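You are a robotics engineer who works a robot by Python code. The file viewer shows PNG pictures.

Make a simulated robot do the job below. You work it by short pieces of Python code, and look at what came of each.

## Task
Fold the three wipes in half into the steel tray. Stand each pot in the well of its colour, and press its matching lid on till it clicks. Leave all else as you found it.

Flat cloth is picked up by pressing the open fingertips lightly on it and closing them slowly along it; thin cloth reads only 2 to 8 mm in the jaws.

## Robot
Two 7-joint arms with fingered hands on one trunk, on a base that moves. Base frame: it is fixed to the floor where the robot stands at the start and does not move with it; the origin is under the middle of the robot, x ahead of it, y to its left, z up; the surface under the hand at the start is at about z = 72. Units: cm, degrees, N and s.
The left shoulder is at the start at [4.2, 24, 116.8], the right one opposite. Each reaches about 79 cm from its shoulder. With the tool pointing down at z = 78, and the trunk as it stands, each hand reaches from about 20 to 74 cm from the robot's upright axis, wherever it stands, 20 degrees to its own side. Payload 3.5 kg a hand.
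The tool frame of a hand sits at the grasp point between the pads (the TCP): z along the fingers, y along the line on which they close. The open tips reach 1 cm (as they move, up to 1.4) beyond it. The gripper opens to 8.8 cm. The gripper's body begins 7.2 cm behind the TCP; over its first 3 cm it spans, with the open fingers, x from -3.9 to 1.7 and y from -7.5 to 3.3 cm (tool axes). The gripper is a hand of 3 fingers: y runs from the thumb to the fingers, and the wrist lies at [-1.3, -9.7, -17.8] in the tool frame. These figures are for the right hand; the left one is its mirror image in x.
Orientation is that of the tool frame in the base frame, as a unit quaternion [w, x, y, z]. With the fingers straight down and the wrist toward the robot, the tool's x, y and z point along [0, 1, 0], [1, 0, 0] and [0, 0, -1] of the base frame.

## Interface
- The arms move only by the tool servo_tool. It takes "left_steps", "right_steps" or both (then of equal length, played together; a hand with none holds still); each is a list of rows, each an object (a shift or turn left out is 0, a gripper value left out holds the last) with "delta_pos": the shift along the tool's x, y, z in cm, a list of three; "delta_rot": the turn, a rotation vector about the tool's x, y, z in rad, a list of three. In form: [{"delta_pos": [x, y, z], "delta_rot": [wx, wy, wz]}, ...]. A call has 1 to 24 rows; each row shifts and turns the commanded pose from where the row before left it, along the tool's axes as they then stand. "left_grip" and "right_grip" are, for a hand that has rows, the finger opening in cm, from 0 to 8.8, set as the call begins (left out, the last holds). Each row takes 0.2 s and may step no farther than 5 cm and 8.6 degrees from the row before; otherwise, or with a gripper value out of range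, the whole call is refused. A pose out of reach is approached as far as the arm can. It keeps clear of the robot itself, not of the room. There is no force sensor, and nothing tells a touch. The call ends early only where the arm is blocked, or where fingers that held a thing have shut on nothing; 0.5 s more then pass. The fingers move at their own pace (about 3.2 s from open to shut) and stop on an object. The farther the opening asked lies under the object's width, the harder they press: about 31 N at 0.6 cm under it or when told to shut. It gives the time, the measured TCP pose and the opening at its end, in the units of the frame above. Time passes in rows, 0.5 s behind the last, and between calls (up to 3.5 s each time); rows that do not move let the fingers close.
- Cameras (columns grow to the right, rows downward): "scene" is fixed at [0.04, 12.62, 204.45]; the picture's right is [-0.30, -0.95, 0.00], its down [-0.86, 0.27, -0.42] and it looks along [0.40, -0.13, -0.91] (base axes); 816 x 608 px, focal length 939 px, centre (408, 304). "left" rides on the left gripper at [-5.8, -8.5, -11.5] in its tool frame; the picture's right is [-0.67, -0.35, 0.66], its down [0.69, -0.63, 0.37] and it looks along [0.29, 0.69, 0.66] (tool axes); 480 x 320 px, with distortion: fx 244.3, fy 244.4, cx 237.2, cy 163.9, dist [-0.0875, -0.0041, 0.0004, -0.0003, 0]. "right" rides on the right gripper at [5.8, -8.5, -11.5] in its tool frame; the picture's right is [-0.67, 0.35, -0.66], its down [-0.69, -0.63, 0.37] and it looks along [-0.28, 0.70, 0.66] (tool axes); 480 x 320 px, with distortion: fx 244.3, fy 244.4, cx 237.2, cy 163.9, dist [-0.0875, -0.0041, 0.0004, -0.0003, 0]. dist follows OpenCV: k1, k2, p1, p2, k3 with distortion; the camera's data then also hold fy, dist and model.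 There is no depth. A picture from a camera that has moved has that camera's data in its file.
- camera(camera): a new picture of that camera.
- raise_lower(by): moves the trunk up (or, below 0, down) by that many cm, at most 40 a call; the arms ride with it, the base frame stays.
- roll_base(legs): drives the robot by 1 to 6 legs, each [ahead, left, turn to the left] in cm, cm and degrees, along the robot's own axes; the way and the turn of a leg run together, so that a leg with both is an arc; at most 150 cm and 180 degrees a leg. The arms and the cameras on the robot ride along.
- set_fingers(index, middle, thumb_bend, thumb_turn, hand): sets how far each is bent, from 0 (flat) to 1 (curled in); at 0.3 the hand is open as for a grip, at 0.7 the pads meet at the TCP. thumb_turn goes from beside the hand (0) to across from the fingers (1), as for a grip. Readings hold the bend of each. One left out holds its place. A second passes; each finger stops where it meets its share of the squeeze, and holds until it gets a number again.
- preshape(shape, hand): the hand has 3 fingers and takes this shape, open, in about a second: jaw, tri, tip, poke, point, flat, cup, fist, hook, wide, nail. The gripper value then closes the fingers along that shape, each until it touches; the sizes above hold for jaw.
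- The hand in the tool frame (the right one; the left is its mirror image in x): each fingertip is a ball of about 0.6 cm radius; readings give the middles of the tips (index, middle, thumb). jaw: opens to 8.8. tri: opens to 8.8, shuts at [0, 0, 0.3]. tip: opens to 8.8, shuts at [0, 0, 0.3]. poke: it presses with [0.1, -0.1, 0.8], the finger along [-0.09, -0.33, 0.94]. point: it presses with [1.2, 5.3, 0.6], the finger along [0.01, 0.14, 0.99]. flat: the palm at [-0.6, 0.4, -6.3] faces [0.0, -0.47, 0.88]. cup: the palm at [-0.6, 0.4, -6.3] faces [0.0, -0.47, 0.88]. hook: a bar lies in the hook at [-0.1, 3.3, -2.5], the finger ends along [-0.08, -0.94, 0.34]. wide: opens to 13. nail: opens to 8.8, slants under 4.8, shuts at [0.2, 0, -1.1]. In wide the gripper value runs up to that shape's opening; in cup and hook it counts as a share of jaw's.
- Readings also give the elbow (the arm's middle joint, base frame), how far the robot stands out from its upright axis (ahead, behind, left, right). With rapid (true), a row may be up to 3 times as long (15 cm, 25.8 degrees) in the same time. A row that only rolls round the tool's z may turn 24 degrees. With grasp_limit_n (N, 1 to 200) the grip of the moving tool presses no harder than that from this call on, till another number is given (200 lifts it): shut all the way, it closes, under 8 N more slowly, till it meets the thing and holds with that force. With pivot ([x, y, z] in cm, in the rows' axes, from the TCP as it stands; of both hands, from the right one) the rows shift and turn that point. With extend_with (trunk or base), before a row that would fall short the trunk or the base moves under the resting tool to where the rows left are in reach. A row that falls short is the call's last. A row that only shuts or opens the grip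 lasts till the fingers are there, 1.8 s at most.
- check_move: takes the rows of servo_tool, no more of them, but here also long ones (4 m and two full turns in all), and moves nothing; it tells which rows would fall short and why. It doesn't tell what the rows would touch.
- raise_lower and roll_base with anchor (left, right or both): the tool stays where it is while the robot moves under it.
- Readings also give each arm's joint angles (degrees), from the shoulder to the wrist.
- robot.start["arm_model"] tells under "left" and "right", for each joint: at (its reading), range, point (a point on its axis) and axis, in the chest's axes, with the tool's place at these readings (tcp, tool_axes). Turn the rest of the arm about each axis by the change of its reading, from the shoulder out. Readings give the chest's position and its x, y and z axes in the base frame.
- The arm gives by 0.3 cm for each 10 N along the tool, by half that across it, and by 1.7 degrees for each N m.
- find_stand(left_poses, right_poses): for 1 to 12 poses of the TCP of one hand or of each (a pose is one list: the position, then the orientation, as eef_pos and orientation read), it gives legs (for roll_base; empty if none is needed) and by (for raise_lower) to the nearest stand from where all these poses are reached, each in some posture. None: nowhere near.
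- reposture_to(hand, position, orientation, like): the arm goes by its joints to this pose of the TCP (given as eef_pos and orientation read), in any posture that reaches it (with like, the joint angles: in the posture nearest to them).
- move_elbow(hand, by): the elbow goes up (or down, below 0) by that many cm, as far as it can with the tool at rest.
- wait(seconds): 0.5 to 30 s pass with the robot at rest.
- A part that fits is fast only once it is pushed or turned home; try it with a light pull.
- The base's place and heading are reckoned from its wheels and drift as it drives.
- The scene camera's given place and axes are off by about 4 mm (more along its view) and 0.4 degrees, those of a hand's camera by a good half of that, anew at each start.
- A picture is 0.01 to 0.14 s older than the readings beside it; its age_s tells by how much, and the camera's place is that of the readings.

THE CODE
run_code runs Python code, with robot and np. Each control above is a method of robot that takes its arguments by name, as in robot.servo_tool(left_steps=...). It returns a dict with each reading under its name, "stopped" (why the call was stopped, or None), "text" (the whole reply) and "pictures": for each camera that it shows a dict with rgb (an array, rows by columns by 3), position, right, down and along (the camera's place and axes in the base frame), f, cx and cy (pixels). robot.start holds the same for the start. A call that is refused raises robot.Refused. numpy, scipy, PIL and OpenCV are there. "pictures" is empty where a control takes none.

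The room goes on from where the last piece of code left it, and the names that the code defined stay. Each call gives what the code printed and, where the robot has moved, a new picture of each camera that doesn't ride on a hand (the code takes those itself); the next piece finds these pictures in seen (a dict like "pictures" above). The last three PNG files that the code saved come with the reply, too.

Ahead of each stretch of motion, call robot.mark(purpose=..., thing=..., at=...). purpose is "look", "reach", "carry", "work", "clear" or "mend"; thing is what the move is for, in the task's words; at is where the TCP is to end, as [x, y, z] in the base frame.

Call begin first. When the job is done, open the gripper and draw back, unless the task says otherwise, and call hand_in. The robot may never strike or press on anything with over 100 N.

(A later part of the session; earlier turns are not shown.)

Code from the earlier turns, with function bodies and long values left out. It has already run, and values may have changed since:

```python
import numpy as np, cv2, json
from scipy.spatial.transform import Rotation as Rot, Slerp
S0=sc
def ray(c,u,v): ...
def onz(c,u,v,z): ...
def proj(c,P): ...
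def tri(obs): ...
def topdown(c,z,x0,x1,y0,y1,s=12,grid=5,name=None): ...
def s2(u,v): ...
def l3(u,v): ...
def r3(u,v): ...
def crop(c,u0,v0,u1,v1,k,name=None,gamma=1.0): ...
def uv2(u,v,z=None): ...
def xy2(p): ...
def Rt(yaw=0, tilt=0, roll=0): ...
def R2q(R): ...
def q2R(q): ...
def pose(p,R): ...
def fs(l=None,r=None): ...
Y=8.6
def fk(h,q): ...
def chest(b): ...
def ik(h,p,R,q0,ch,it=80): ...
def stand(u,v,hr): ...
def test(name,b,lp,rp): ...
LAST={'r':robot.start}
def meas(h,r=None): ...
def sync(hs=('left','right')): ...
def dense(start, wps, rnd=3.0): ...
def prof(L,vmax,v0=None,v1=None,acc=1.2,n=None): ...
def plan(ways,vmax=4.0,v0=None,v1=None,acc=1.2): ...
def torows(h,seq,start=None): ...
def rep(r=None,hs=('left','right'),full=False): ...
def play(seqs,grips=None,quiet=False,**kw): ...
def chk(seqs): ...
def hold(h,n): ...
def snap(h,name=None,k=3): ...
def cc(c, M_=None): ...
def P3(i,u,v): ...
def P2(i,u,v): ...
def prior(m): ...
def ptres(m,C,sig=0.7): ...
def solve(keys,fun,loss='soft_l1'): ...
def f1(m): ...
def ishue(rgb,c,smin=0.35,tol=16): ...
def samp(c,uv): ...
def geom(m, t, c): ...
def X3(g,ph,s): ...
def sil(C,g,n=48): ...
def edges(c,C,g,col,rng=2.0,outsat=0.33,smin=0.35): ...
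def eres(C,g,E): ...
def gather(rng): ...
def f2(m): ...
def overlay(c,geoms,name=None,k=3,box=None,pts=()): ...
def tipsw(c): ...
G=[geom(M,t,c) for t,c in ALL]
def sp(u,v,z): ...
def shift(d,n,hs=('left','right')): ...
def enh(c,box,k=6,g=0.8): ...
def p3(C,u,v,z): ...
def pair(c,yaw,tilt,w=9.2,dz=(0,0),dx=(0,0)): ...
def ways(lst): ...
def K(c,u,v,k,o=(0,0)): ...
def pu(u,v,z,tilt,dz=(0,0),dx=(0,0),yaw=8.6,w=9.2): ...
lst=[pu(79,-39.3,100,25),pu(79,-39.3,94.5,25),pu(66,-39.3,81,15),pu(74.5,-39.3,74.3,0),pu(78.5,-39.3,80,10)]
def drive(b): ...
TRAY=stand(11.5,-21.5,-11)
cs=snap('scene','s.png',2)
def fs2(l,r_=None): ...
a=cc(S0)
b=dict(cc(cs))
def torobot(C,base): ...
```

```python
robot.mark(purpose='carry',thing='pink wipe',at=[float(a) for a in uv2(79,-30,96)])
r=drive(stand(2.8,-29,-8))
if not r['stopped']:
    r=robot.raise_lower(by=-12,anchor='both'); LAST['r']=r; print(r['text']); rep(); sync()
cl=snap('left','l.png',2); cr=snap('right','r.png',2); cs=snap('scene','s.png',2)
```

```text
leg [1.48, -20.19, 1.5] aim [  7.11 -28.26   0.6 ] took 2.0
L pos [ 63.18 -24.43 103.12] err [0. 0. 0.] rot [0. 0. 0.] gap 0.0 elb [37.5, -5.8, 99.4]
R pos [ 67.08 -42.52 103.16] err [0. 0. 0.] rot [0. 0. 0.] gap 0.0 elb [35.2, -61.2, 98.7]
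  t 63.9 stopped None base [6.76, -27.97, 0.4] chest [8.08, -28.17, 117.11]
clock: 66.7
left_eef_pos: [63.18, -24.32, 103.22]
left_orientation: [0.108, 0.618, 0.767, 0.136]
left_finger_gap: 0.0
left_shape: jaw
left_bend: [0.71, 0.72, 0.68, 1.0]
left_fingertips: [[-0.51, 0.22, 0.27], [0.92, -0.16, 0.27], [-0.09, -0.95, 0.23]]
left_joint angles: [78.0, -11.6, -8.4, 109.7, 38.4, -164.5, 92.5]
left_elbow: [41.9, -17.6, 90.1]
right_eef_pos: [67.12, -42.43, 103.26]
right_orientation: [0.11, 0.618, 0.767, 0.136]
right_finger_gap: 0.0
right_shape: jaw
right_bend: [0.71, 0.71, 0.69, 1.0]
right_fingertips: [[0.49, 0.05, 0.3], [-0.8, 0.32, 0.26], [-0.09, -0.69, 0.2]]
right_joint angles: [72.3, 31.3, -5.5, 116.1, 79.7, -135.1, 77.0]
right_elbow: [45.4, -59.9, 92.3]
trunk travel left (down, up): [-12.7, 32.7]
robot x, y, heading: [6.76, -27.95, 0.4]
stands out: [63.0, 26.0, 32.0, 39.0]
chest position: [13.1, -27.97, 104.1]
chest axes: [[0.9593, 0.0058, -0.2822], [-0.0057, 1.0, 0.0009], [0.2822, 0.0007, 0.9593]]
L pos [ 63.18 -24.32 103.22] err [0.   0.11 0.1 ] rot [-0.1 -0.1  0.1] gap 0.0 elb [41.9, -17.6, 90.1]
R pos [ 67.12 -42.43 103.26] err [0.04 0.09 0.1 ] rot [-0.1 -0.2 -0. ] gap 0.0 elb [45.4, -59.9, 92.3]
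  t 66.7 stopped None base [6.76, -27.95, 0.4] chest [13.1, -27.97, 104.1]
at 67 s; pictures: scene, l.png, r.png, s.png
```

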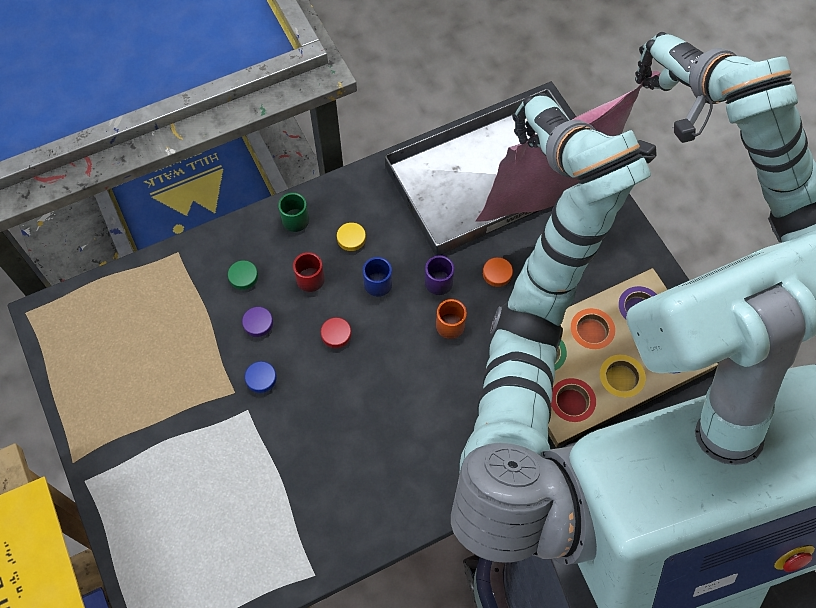

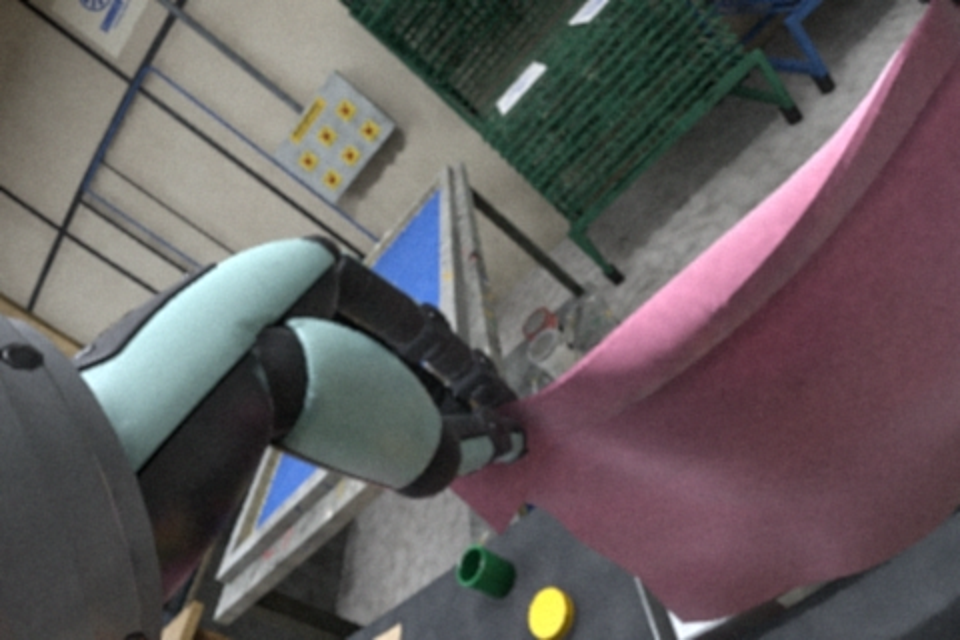

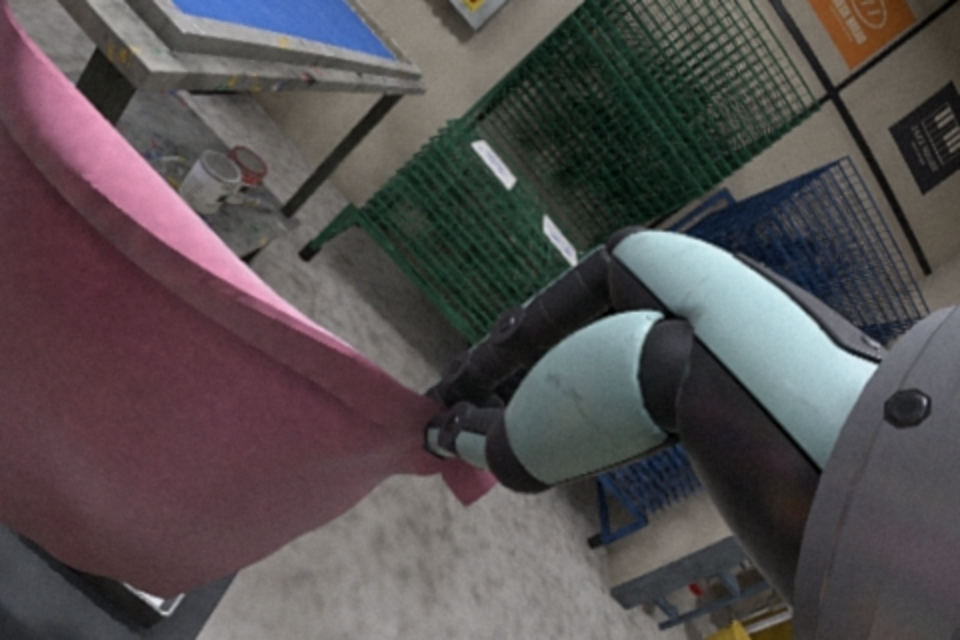

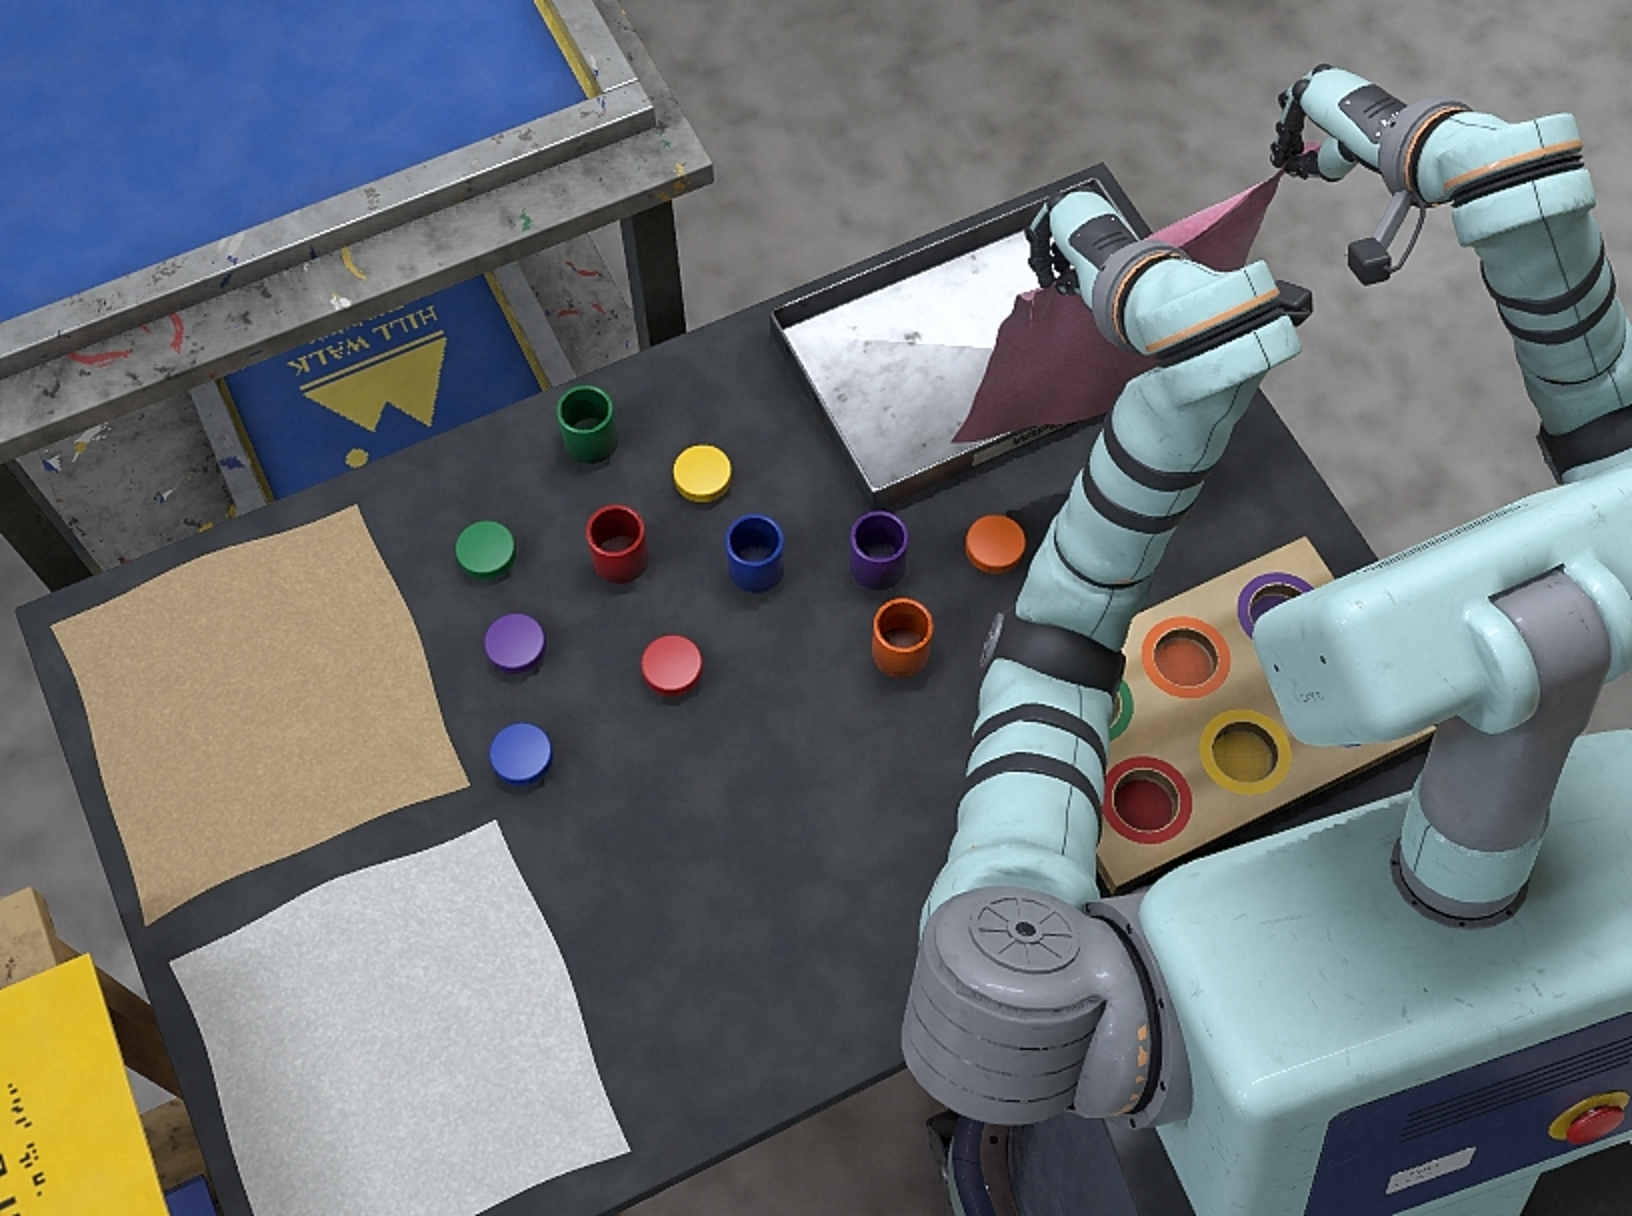

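```python
def chest_now(r=None):
    r=r or LAST['r']; return np.array(r['chest position']),np.array(r['chest axes']).T
def sim(seqs,every=3,ch=None):
    ch=ch or chest_now()
    for h,sq_ in seqs.items():
        q=LAST['r'][h+'_joint angles']; out=[]; zmin=1e9; emax=0
        for i,(p,R) in enumerate(sq_):
            q,e,pts=ik(h,p,R,q,ch); emax=max(emax,e)
            if pts[3][2]<zmin: zmin=pts[3][2]; pm=pts[3]
            if every and (i%every==0 or i==len(sq_)-1): out.append('  %d e%.1f q%s elb%s'%(i,e,q.round(0).astype(int).tolist(),xy2(pts[3]).round(0).tolist()))
        print(h,'max err %.2f lowest elbow(uv)'%emax,xy2(pm).round(1),'q end',q.round(0)); 
        if out: print('\n'.join(out))
overlay(cl,G,'l.png')
overlay(cs,[], 's.png',3,(480,20,720,200),pts=list(tipsw(cl))+list(tipsw(cr)))
V=-39.2; dz=(-0.65,0.65)
lst=[pu(70,V,101.5,25,dz),pu(79,V,98,28,dz),pu(79,V,94.3,28,dz),pu(65.7,V,81.6,15,dz),pu(70,V,79.5,10,dz),pu(74.3,V,74.5,5)]
sq=plan(ways(lst),vmax=2.5); print(len(sq['left'])); sim(sq); chk(sq);
```

```text
24
left max err 0.00 lowest elbow(uv) [40.3 -6.1 83.5] q end [ 68.  20. -33.  69.  37. -89.  77.]
  0 e0.0 q[78, -8, -9, 109, 40, -161, 92] elb[40.0, -22.0, 90.0]
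  3 e0.0 q[78, 11, -16, 103, 44, -139, 88] elb[45.0, -14.0, 91.0]
  6 e0.0 q[79, 22, -23, 92, 39, -113, 81] elb[46.0, -9.0, 93.0]
  9 e0.0 q[81, 25, -30, 79, 32, -94, 77] elb[47.0, -8.0, 94.0]
  12 e0.0 q[72, 24, -30, 87, 32, -99, 82] elb[45.0, -7.0, 90.0]
  15 e0.0 q[64, 22, -30, 97, 33, -108, 86] elb[42.0, -6.0, 86.0]
  18 e0.0 q[59, 20, -31, 98, 35, -110, 88] elb[40.0, -6.0, 84.0]
  21 e0.0 q[66, 20, -32, 77, 37, -94, 80] elb[43.0, -8.0, 86.0]
  23 e0.0 q[68, 20, -33, 69, 37, -89, 77] elb[43.0, -8.0, 87.0]
right max err 0.00 lowest elbow(uv) [ 31.5 -63.6  83.6] q end [ 70.  19. -26.  60.  41. -74.  47.]
  0 e0.0 q[72, 30, -6, 114, 75, -132, 74] elb[36.0, -65.0, 92.0]
  3 e0.0 q[76, 26, -12, 100, 56, -113, 63] elb[38.0, -63.0, 93.0]
  6 e0.0 q[80, 25, -17, 84, 44, -91, 55] elb[39.0, -62.0, 94.0]
  9 e0.0 q[80, 23, -21, 72, 36, -75, 50] elb[39.0, -61.0, 94.0]
  12 e0.0 q[71, 24, -21, 84, 38, -83, 54] elb[36.0, -62.0, 89.0]
  15 e0.0 q[61, 24, -21, 95, 40, -91, 59] elb[33.0, -63.0, 85.0]
  18 e0.0 q[59, 23, -22, 93, 42, -92, 58] elb[32.0, -63.0, 84.0]
  21 e0.0 q[67, 20, -25, 69, 41, -79, 50] elb[35.0, -61.0, 87.0]
  23 e0.0 q[70, 19, -26, 60, 41, -74, 47] elb[36.0, -59.0, 88.0]
check: every row is in reach
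left fingertips at the last pose, as now bent (base frame): [[78.3, -19.0, 74.1], [77.6, -17.7, 74.1], [77.1, -18.8, 74.1]]
right fingertips at the last pose, as now bent (base frame): [[80.7, -36.2, 74.1], [81.1, -37.5, 74.2], [80.0, -36.9, 74.1]]
at 67 s; pictures: scene, l.png, s.png
```

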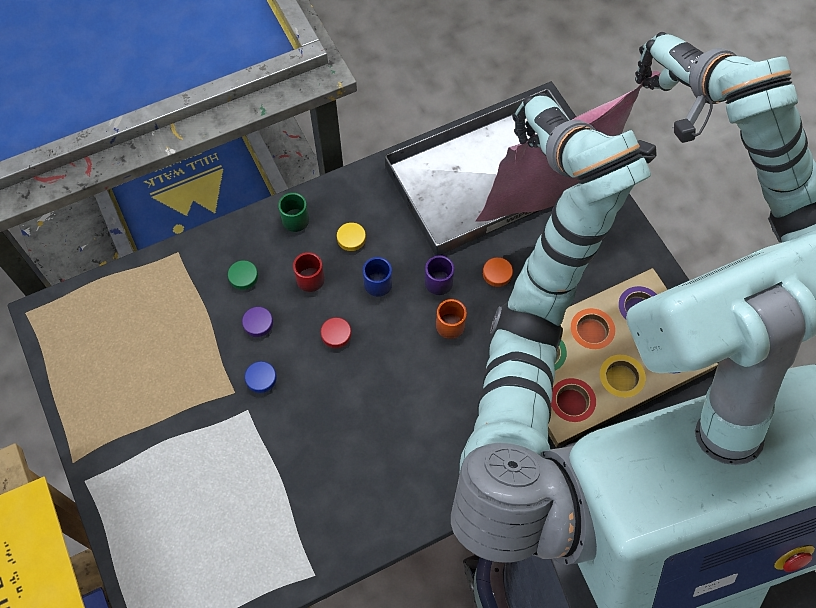

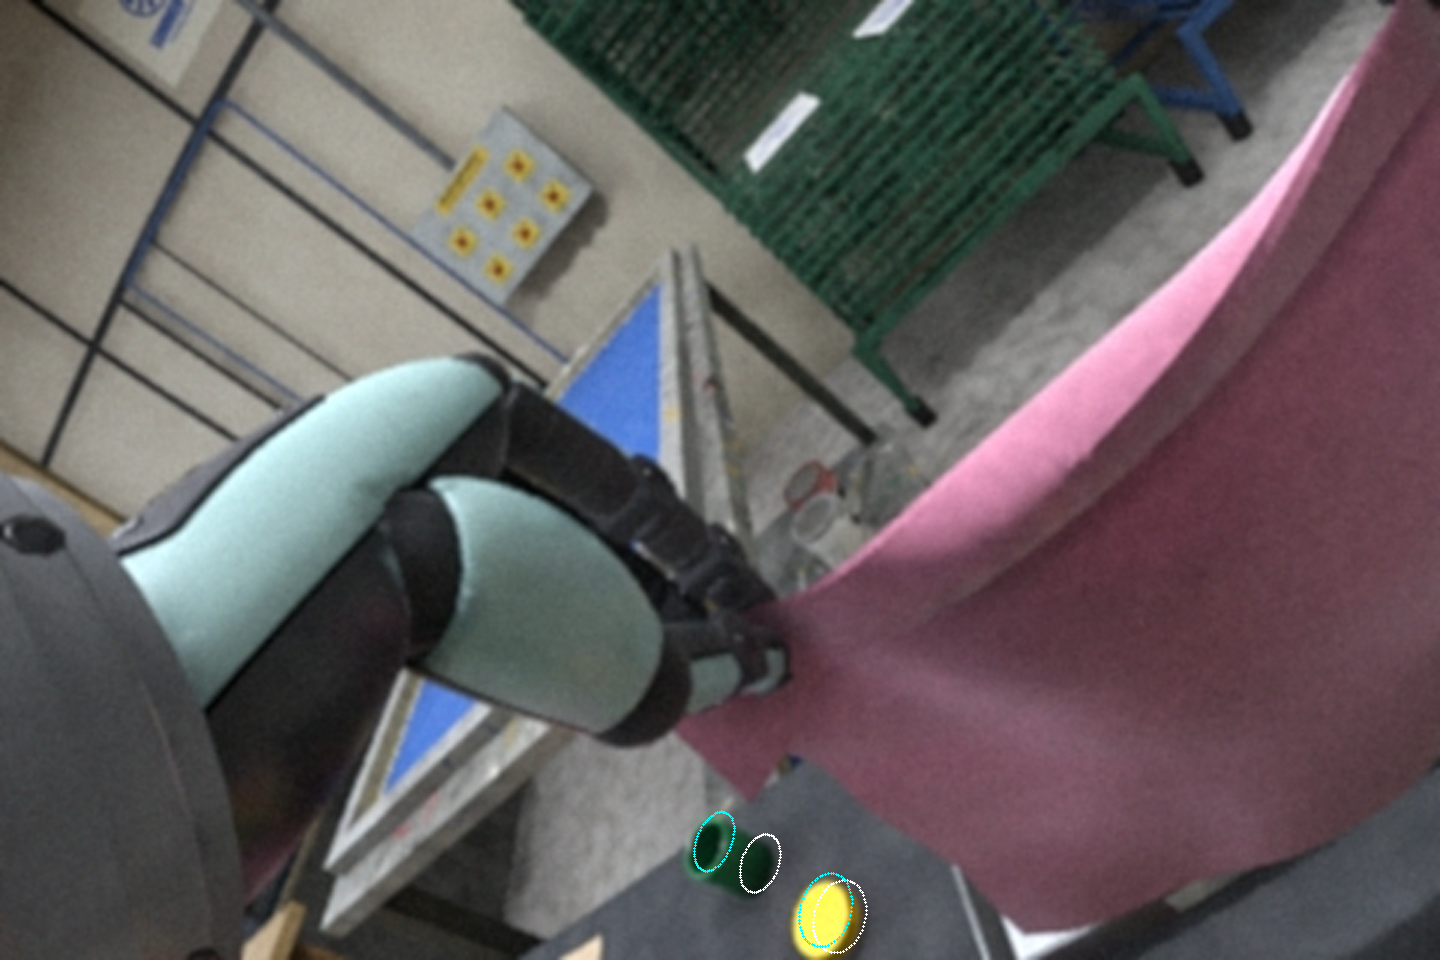

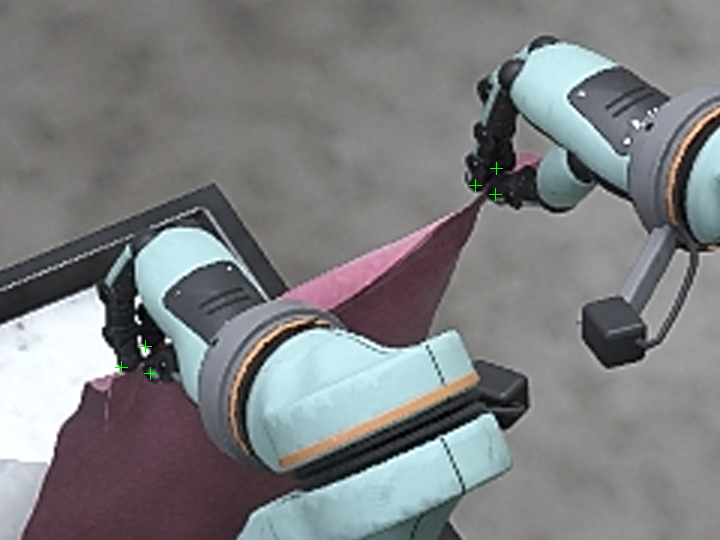

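```python
lst=[pu(70,V,101.8,25,dz),pu(77.5,V,98.5,28,dz),pu(78.3,V,95.5,28,dz)]
sq=plan(ways(lst),vmax=2.5,v0=0.8,v1=0.4,acc=0.5); print(len(sq['left']))
r=play(sq,quiet=True); rep(full=True)
```

```text
14
L pos [ 81.87 -17.89  94.77] err [-0.04  0.06 -0.08] rot [ 0.1  0.  -0.1] gap 0.0 elb [46.8, -0.2, 93.9] q [79.4, 26.1, -31.3, 81.7, 32.5, -95.1, 79.8] tips [[-0.51, 0.22, 0.27], [0.94, -0.25, 0.22], [-0.09, -0.95, 0.23]] bend [0.71, 0.72, 0.68, 1.0]
R pos [ 84.63 -36.06  96.08] err [-0.03  0.09 -0.07] rot [-0.2  0.2 -0.2] gap 0.0 elb [47.2, -54.5, 93.8] q [79.4, 23.9, -21.0, 74.7, 36.8, -77.4, 51.2] tips [[0.45, 0.02, 0.34], [-0.8, 0.32, 0.26], [-0.09, -0.69, 0.2]] bend [0.71, 0.71, 0.69, 1.0]
  t 71.1 stopped None base [6.76, -27.95, 0.4] chest [13.16, -27.88, 104.12]
at 71 s; pictures: scene
```

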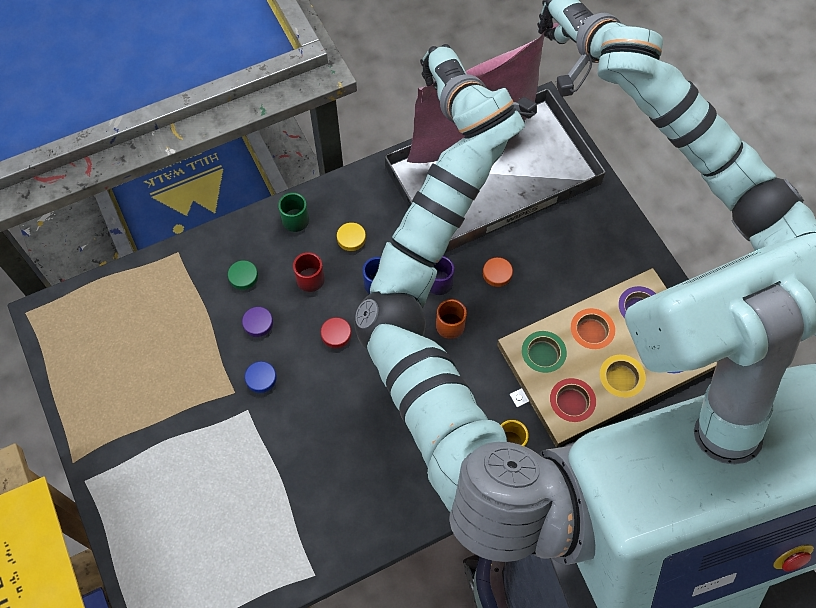

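```python
cl=snap('left','l.png',3); cr=snap('right','r.png',3); cs=snap('scene'); crop(cs,370,20,690,260,5,'s.png',0.8);
```

```text
at 71 s; pictures: l.png, r.png, s.png
```

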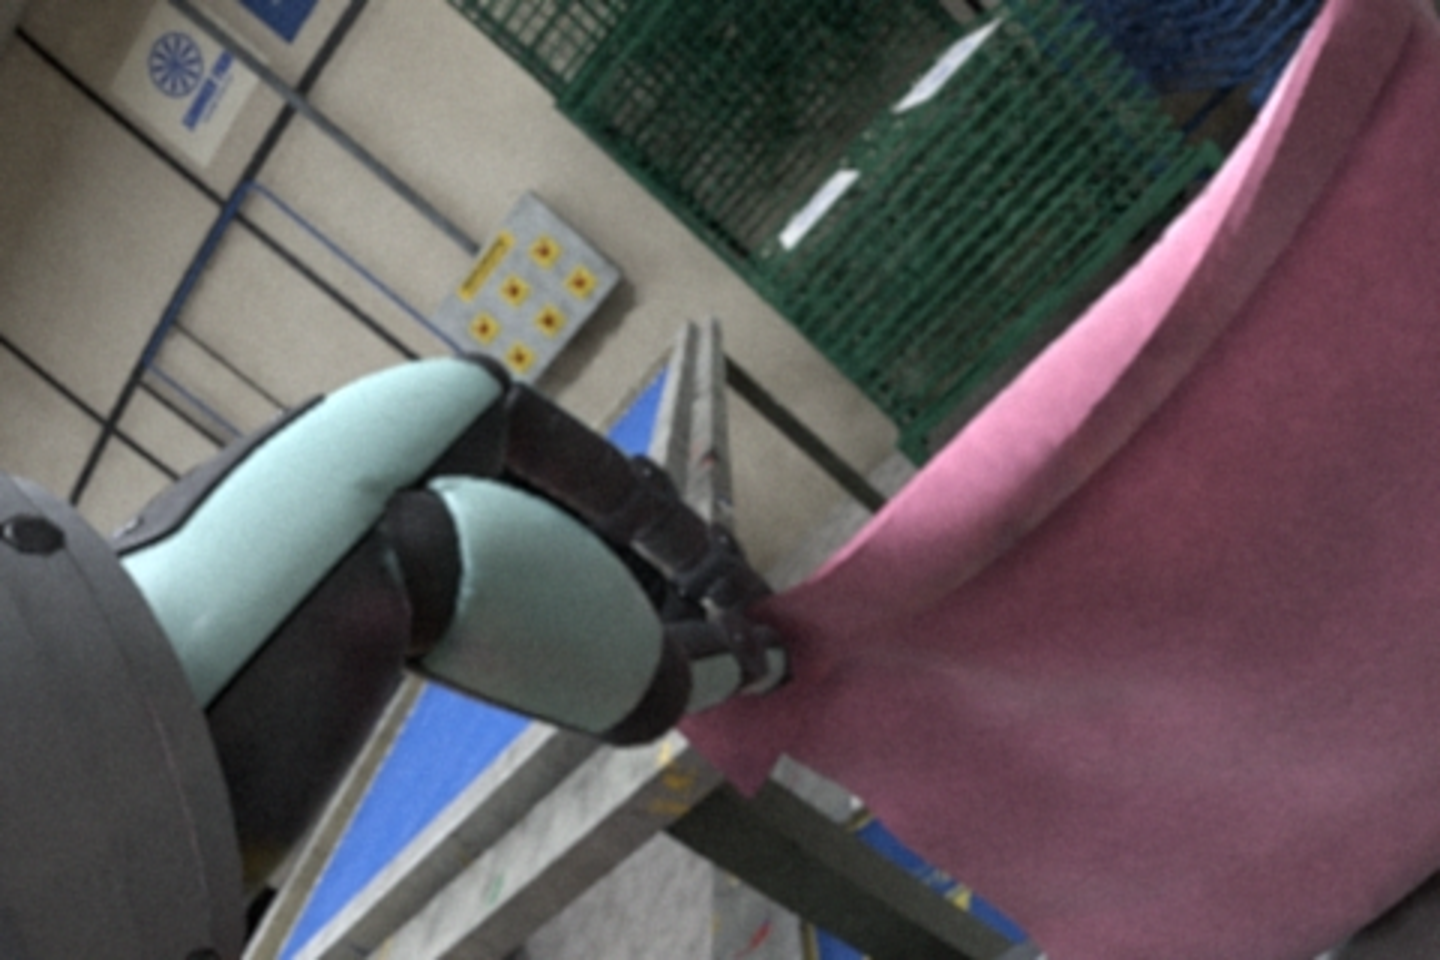

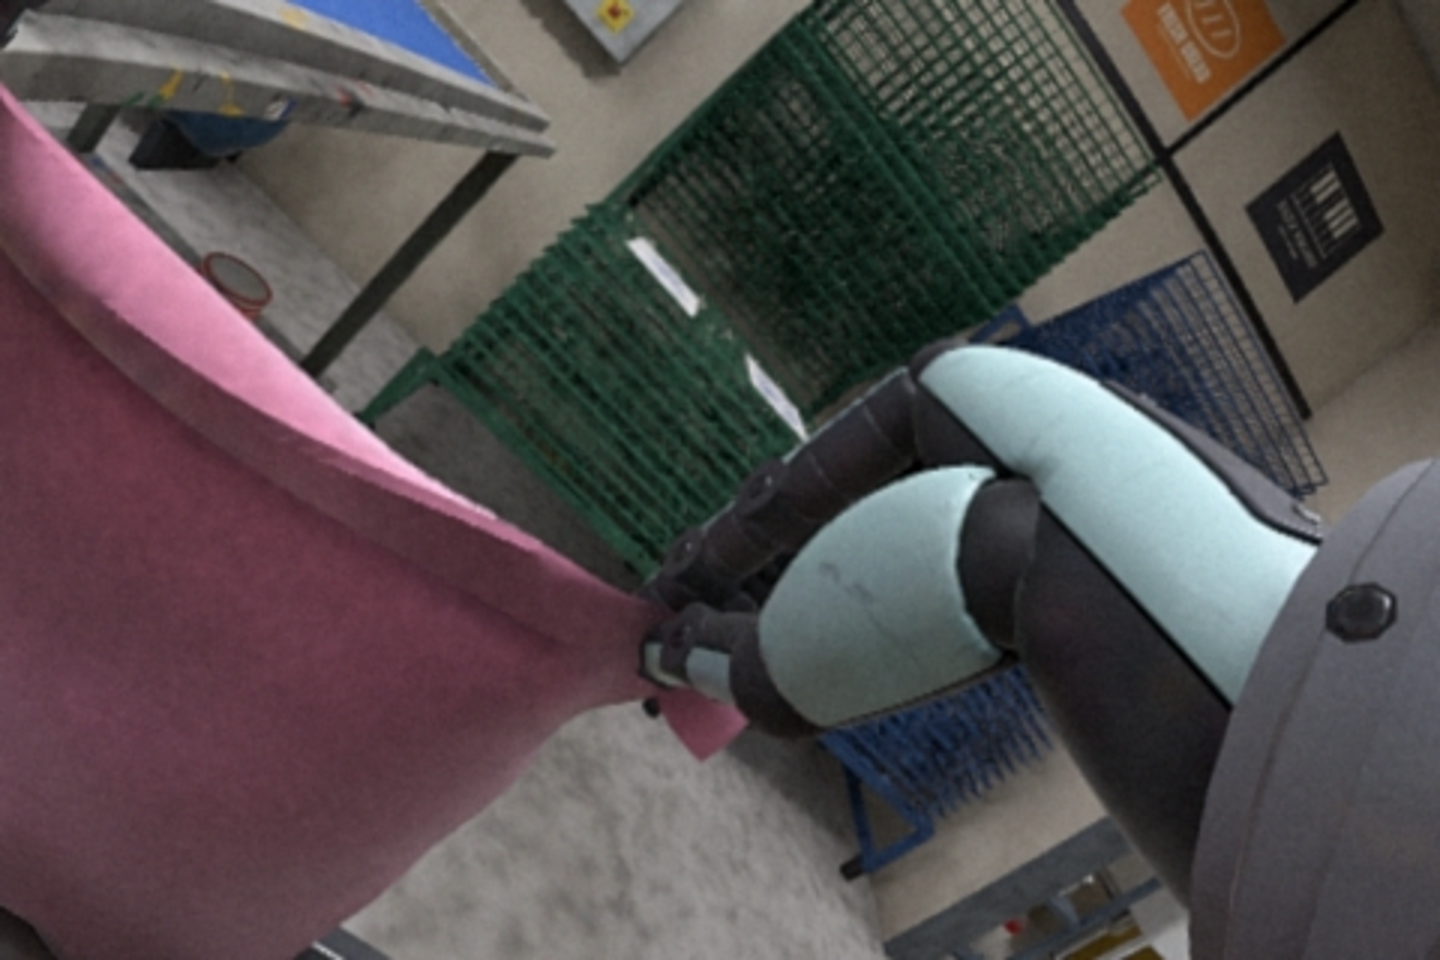

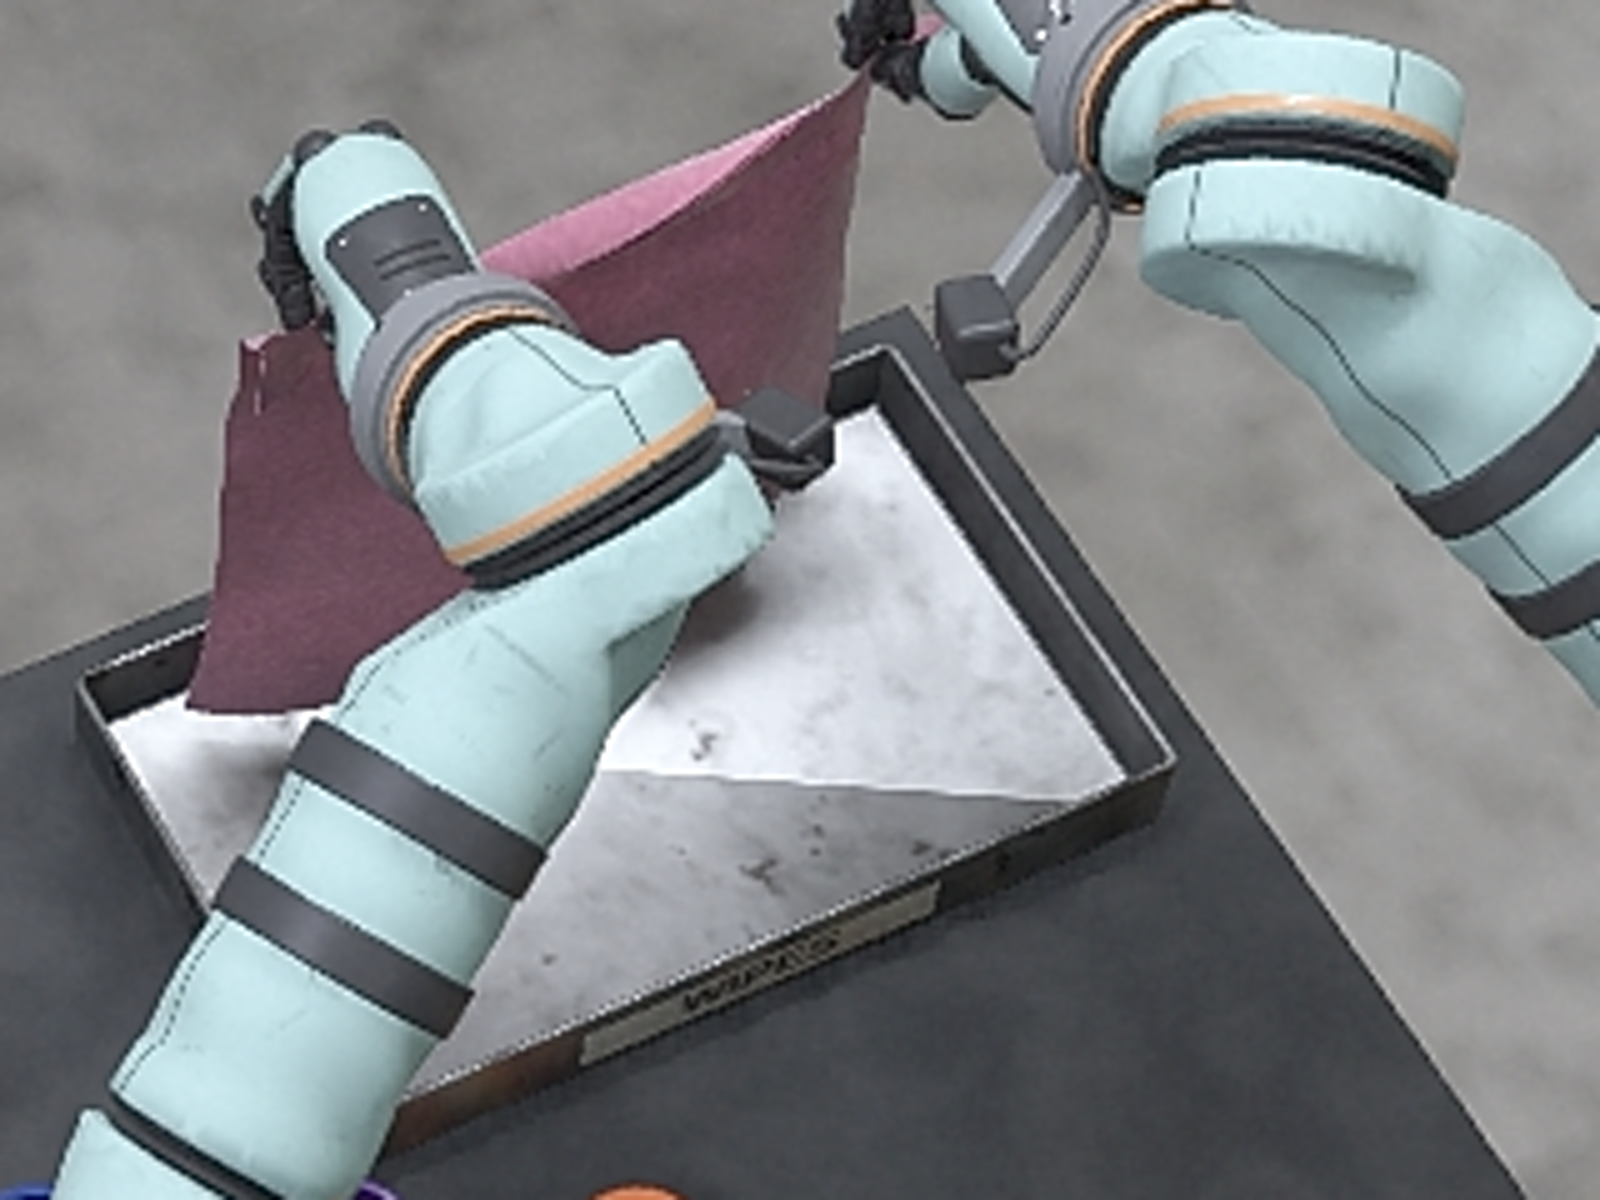

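```python
robot.mark(purpose='work',thing='pink wipe',at=[float(a) for a in uv2(66,V+9.2,81.5)])
lst=[pu(78.0,V,93.8,28,dz),pu(73.0,V,88.8,22,dz),pu(66.0,V,82.3,14,dz)]
sq=plan(ways(lst),vmax=1.7,v0=0.8,v1=0.6,acc=0.4); print(len(sq['left'])); sim(sq,0)
r=play(sq,quiet=True); rep(full=True)
cl=snap('left','l.png',2); cr=snap('right','r.png',2); cs=snap('scene'); crop(cs,370,40,690,280,4,'s.png',0.8);
```

```text
14
left max err 0.01 lowest elbow(uv) [40.5 -6.  83.6] q end [  59.   20.  -31.  102.   37. -115.   90.]
right max err 0.01 lowest elbow(uv) [ 31.6 -63.7  83.7] q end [ 57.  24. -21. 100.  43. -97.  61.]
L pos [ 69.72 -19.77  81.6 ] err [-0.02  0.02 -0.05] rot [ 0.   0.2 -0.2] gap 0.0 elb [40.7, 0.3, 83.8] q [58.9, 20.6, -31.3, 102.2, 38.0, -115.2, 90.7] tips [[-0.51, 0.22, 0.27], [0.9, -0.2, 0.21], [-0.09, -0.95, 0.23]] bend [0.71, 0.72, 0.68, 1.0]
R pos [ 72.36 -37.97  82.89] err [-0.14  0.02 -0.06] rot [-0.1  0.1  0.1] gap 0.0 elb [40.4, -58.3, 83.9] q [56.7, 24.3, -21.3, 100.9, 43.7, -97.9, 61.7] tips [[0.5, -0.12, 0.26], [-0.55, 0.29, 0.26], [-0.4, -0.41, 0.15]] bend [0.71, 0.71, 0.69, 1.0]
  t 74.4 stopped None base [6.76, -27.95, 0.4] chest [13.07, -27.9, 104.13]
at 74 s; pictures: scene, l.png, r.png, s.png
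```

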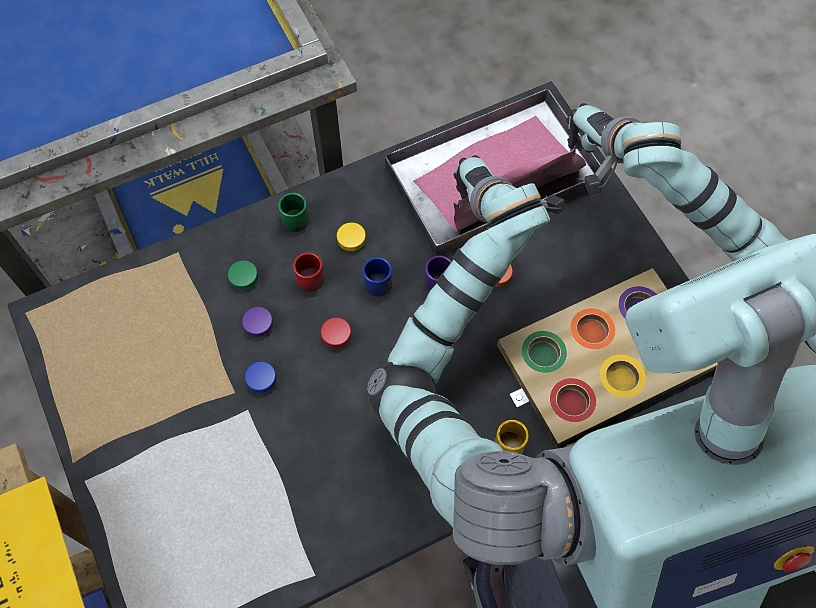

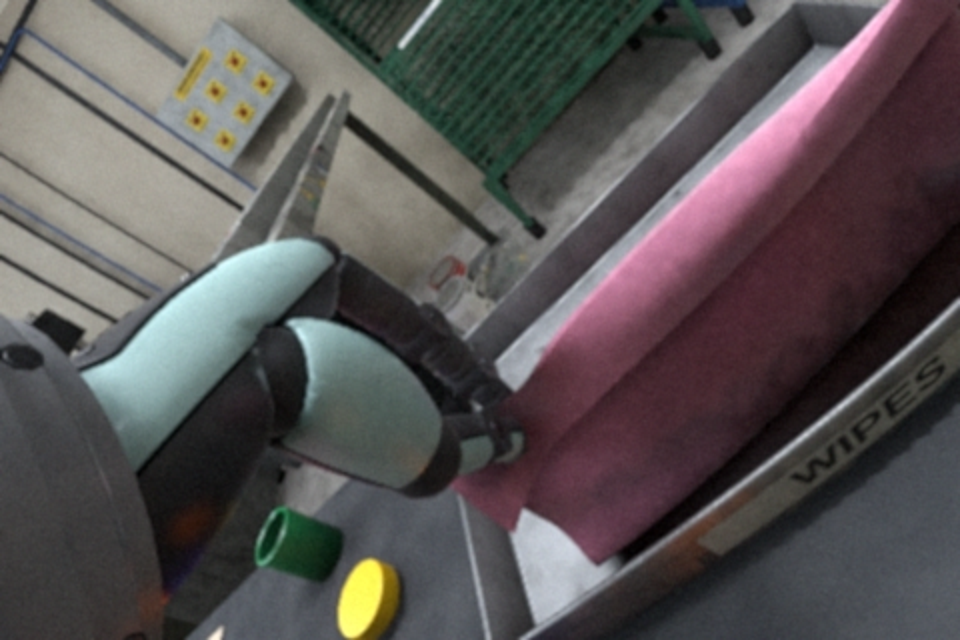

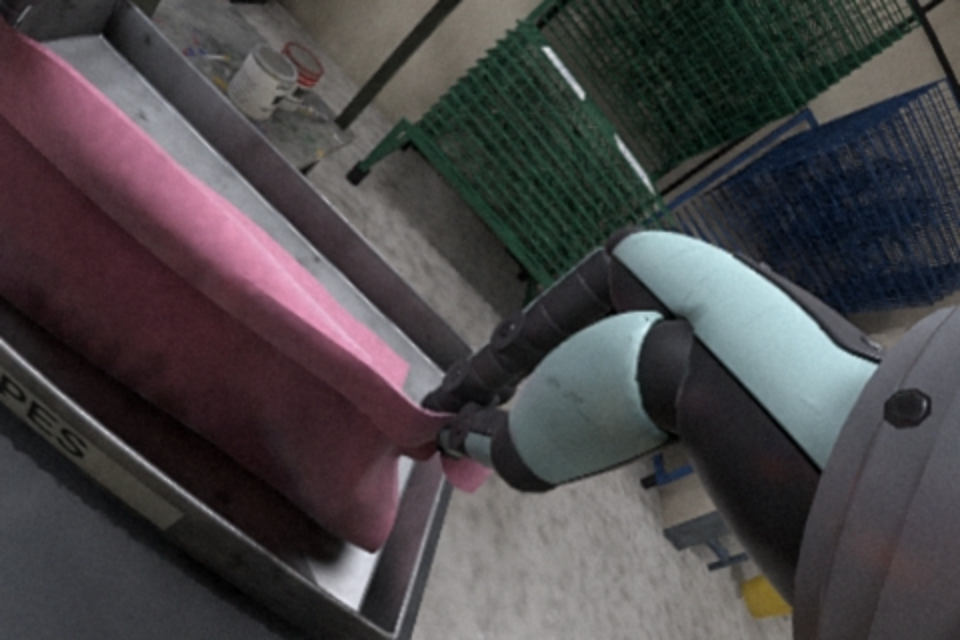

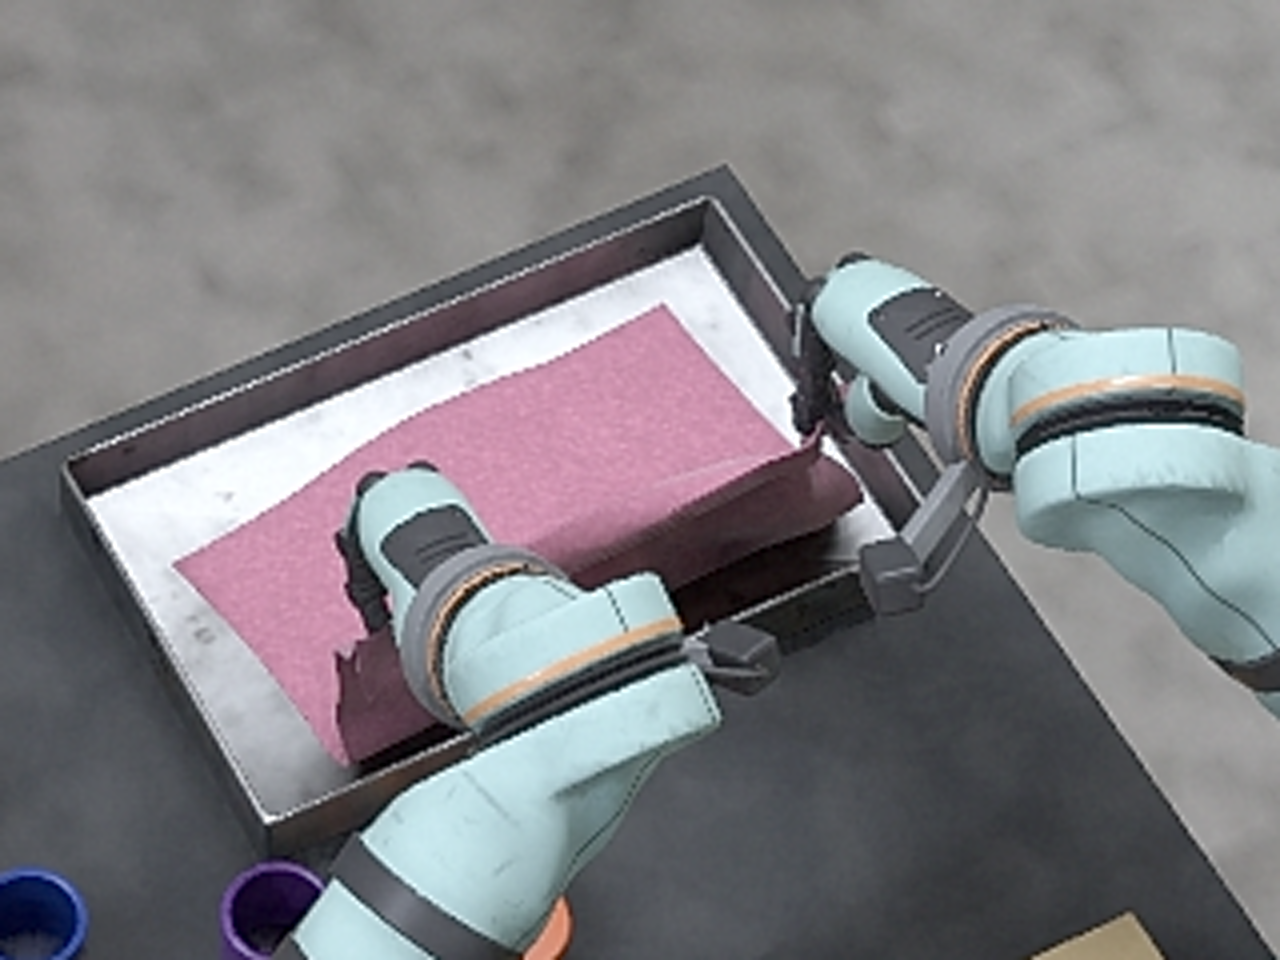

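```python
def sc_uv(u,v,z,k=4,o=(370,40)): return xy2(onz(cc(cs),(u+.5)/k-.5+o[0],(v+.5)/k-.5+o[1],z))
FL=sc_uv(175,565,72.5); FR=sc_uv(665,303,72.5); print(FL,FR,sc_uv(410,420,72.5))
uL=FL[0]+0.3-5.7-0.3; uR=FR[0]-0.1-4.3-0.3; print(uL,uR)
def lr(uL,zL,uR,zR,tilt,vL=V+9.2,vR=V-9.2): return ((uv2(uL,vL,zL),Rt(Y,tilt)),(uv2(uR,vR,zR),Rt(Y,tilt)))
lst=[lr(68.0,80.4,68.8,81.7,10),lr(uL-1.2,77.8,uR-1.7,78.6,4),lr(uL-0.1,74.6,uR-0.1,74.6,0)]
sq=plan(ways(lst),vmax=1.5,v0=0.7,v1=0.4,acc=0.4); print(len(sq['left'])); sim(sq,0)
r=play(sq,quiet=True); rep(full=True)
cl=snap('left','l.png',2); cr=snap('right','r.png',2); cs=snap('scene'); crop(cs,370,40,690,280,4,'s.png',0.8);
```

```text
[ 77.02562521 -26.28202395  72.5       ] [ 79.48707888 -50.96978868  72.5       ] [ 79.04747539 -38.36582132  72.5       ]
71.32562520926882 74.78707887543139
12
left max err 0.01 lowest elbow(uv) [40.7 -5.9 84. ] q end [ 66.  20. -32.  75.  44. -99.  80.]
right max err 0.01 lowest elbow(uv) [ 31.9 -63.6  84.2] q end [ 74.  17. -26.  52.  45. -76.  44.]
L pos [ 74.9  -19.02  74.56] err [-0.01 -0.01 -0.04] rot [ 0.2  0.  -0.1] gap 0.0 elb [43.1, -1.3, 86.5] q [65.9, 19.5, -31.5, 75.7, 44.0, -99.7, 80.3] tips [[-0.51, 0.22, 0.27], [0.9, -0.2, 0.21], [-0.09, -0.95, 0.23]] bend [0.71, 0.72, 0.68, 1.0]
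R pos [ 81.02 -36.57  74.52] err [-0.06  0.12 -0.08] rot [-0.2 -0.  -0. ] gap 0.0 elb [45.5, -51.9, 89.8] q [73.4, 17.1, -24.7, 54.1, 45.1, -77.8, 44.9] tips [[0.51, -0.43, 0.1], [-0.67, 0.39, 0.16], [-0.55, -0.22, 0.13]] bend [0.72, 0.71, 0.7, 1.0]
  t 77.3 stopped None base [6.76, -27.95, 0.4] chest [13.15, -27.89, 104.11]
at 78 s; pictures: scene, l.png, r.png, s.png
```

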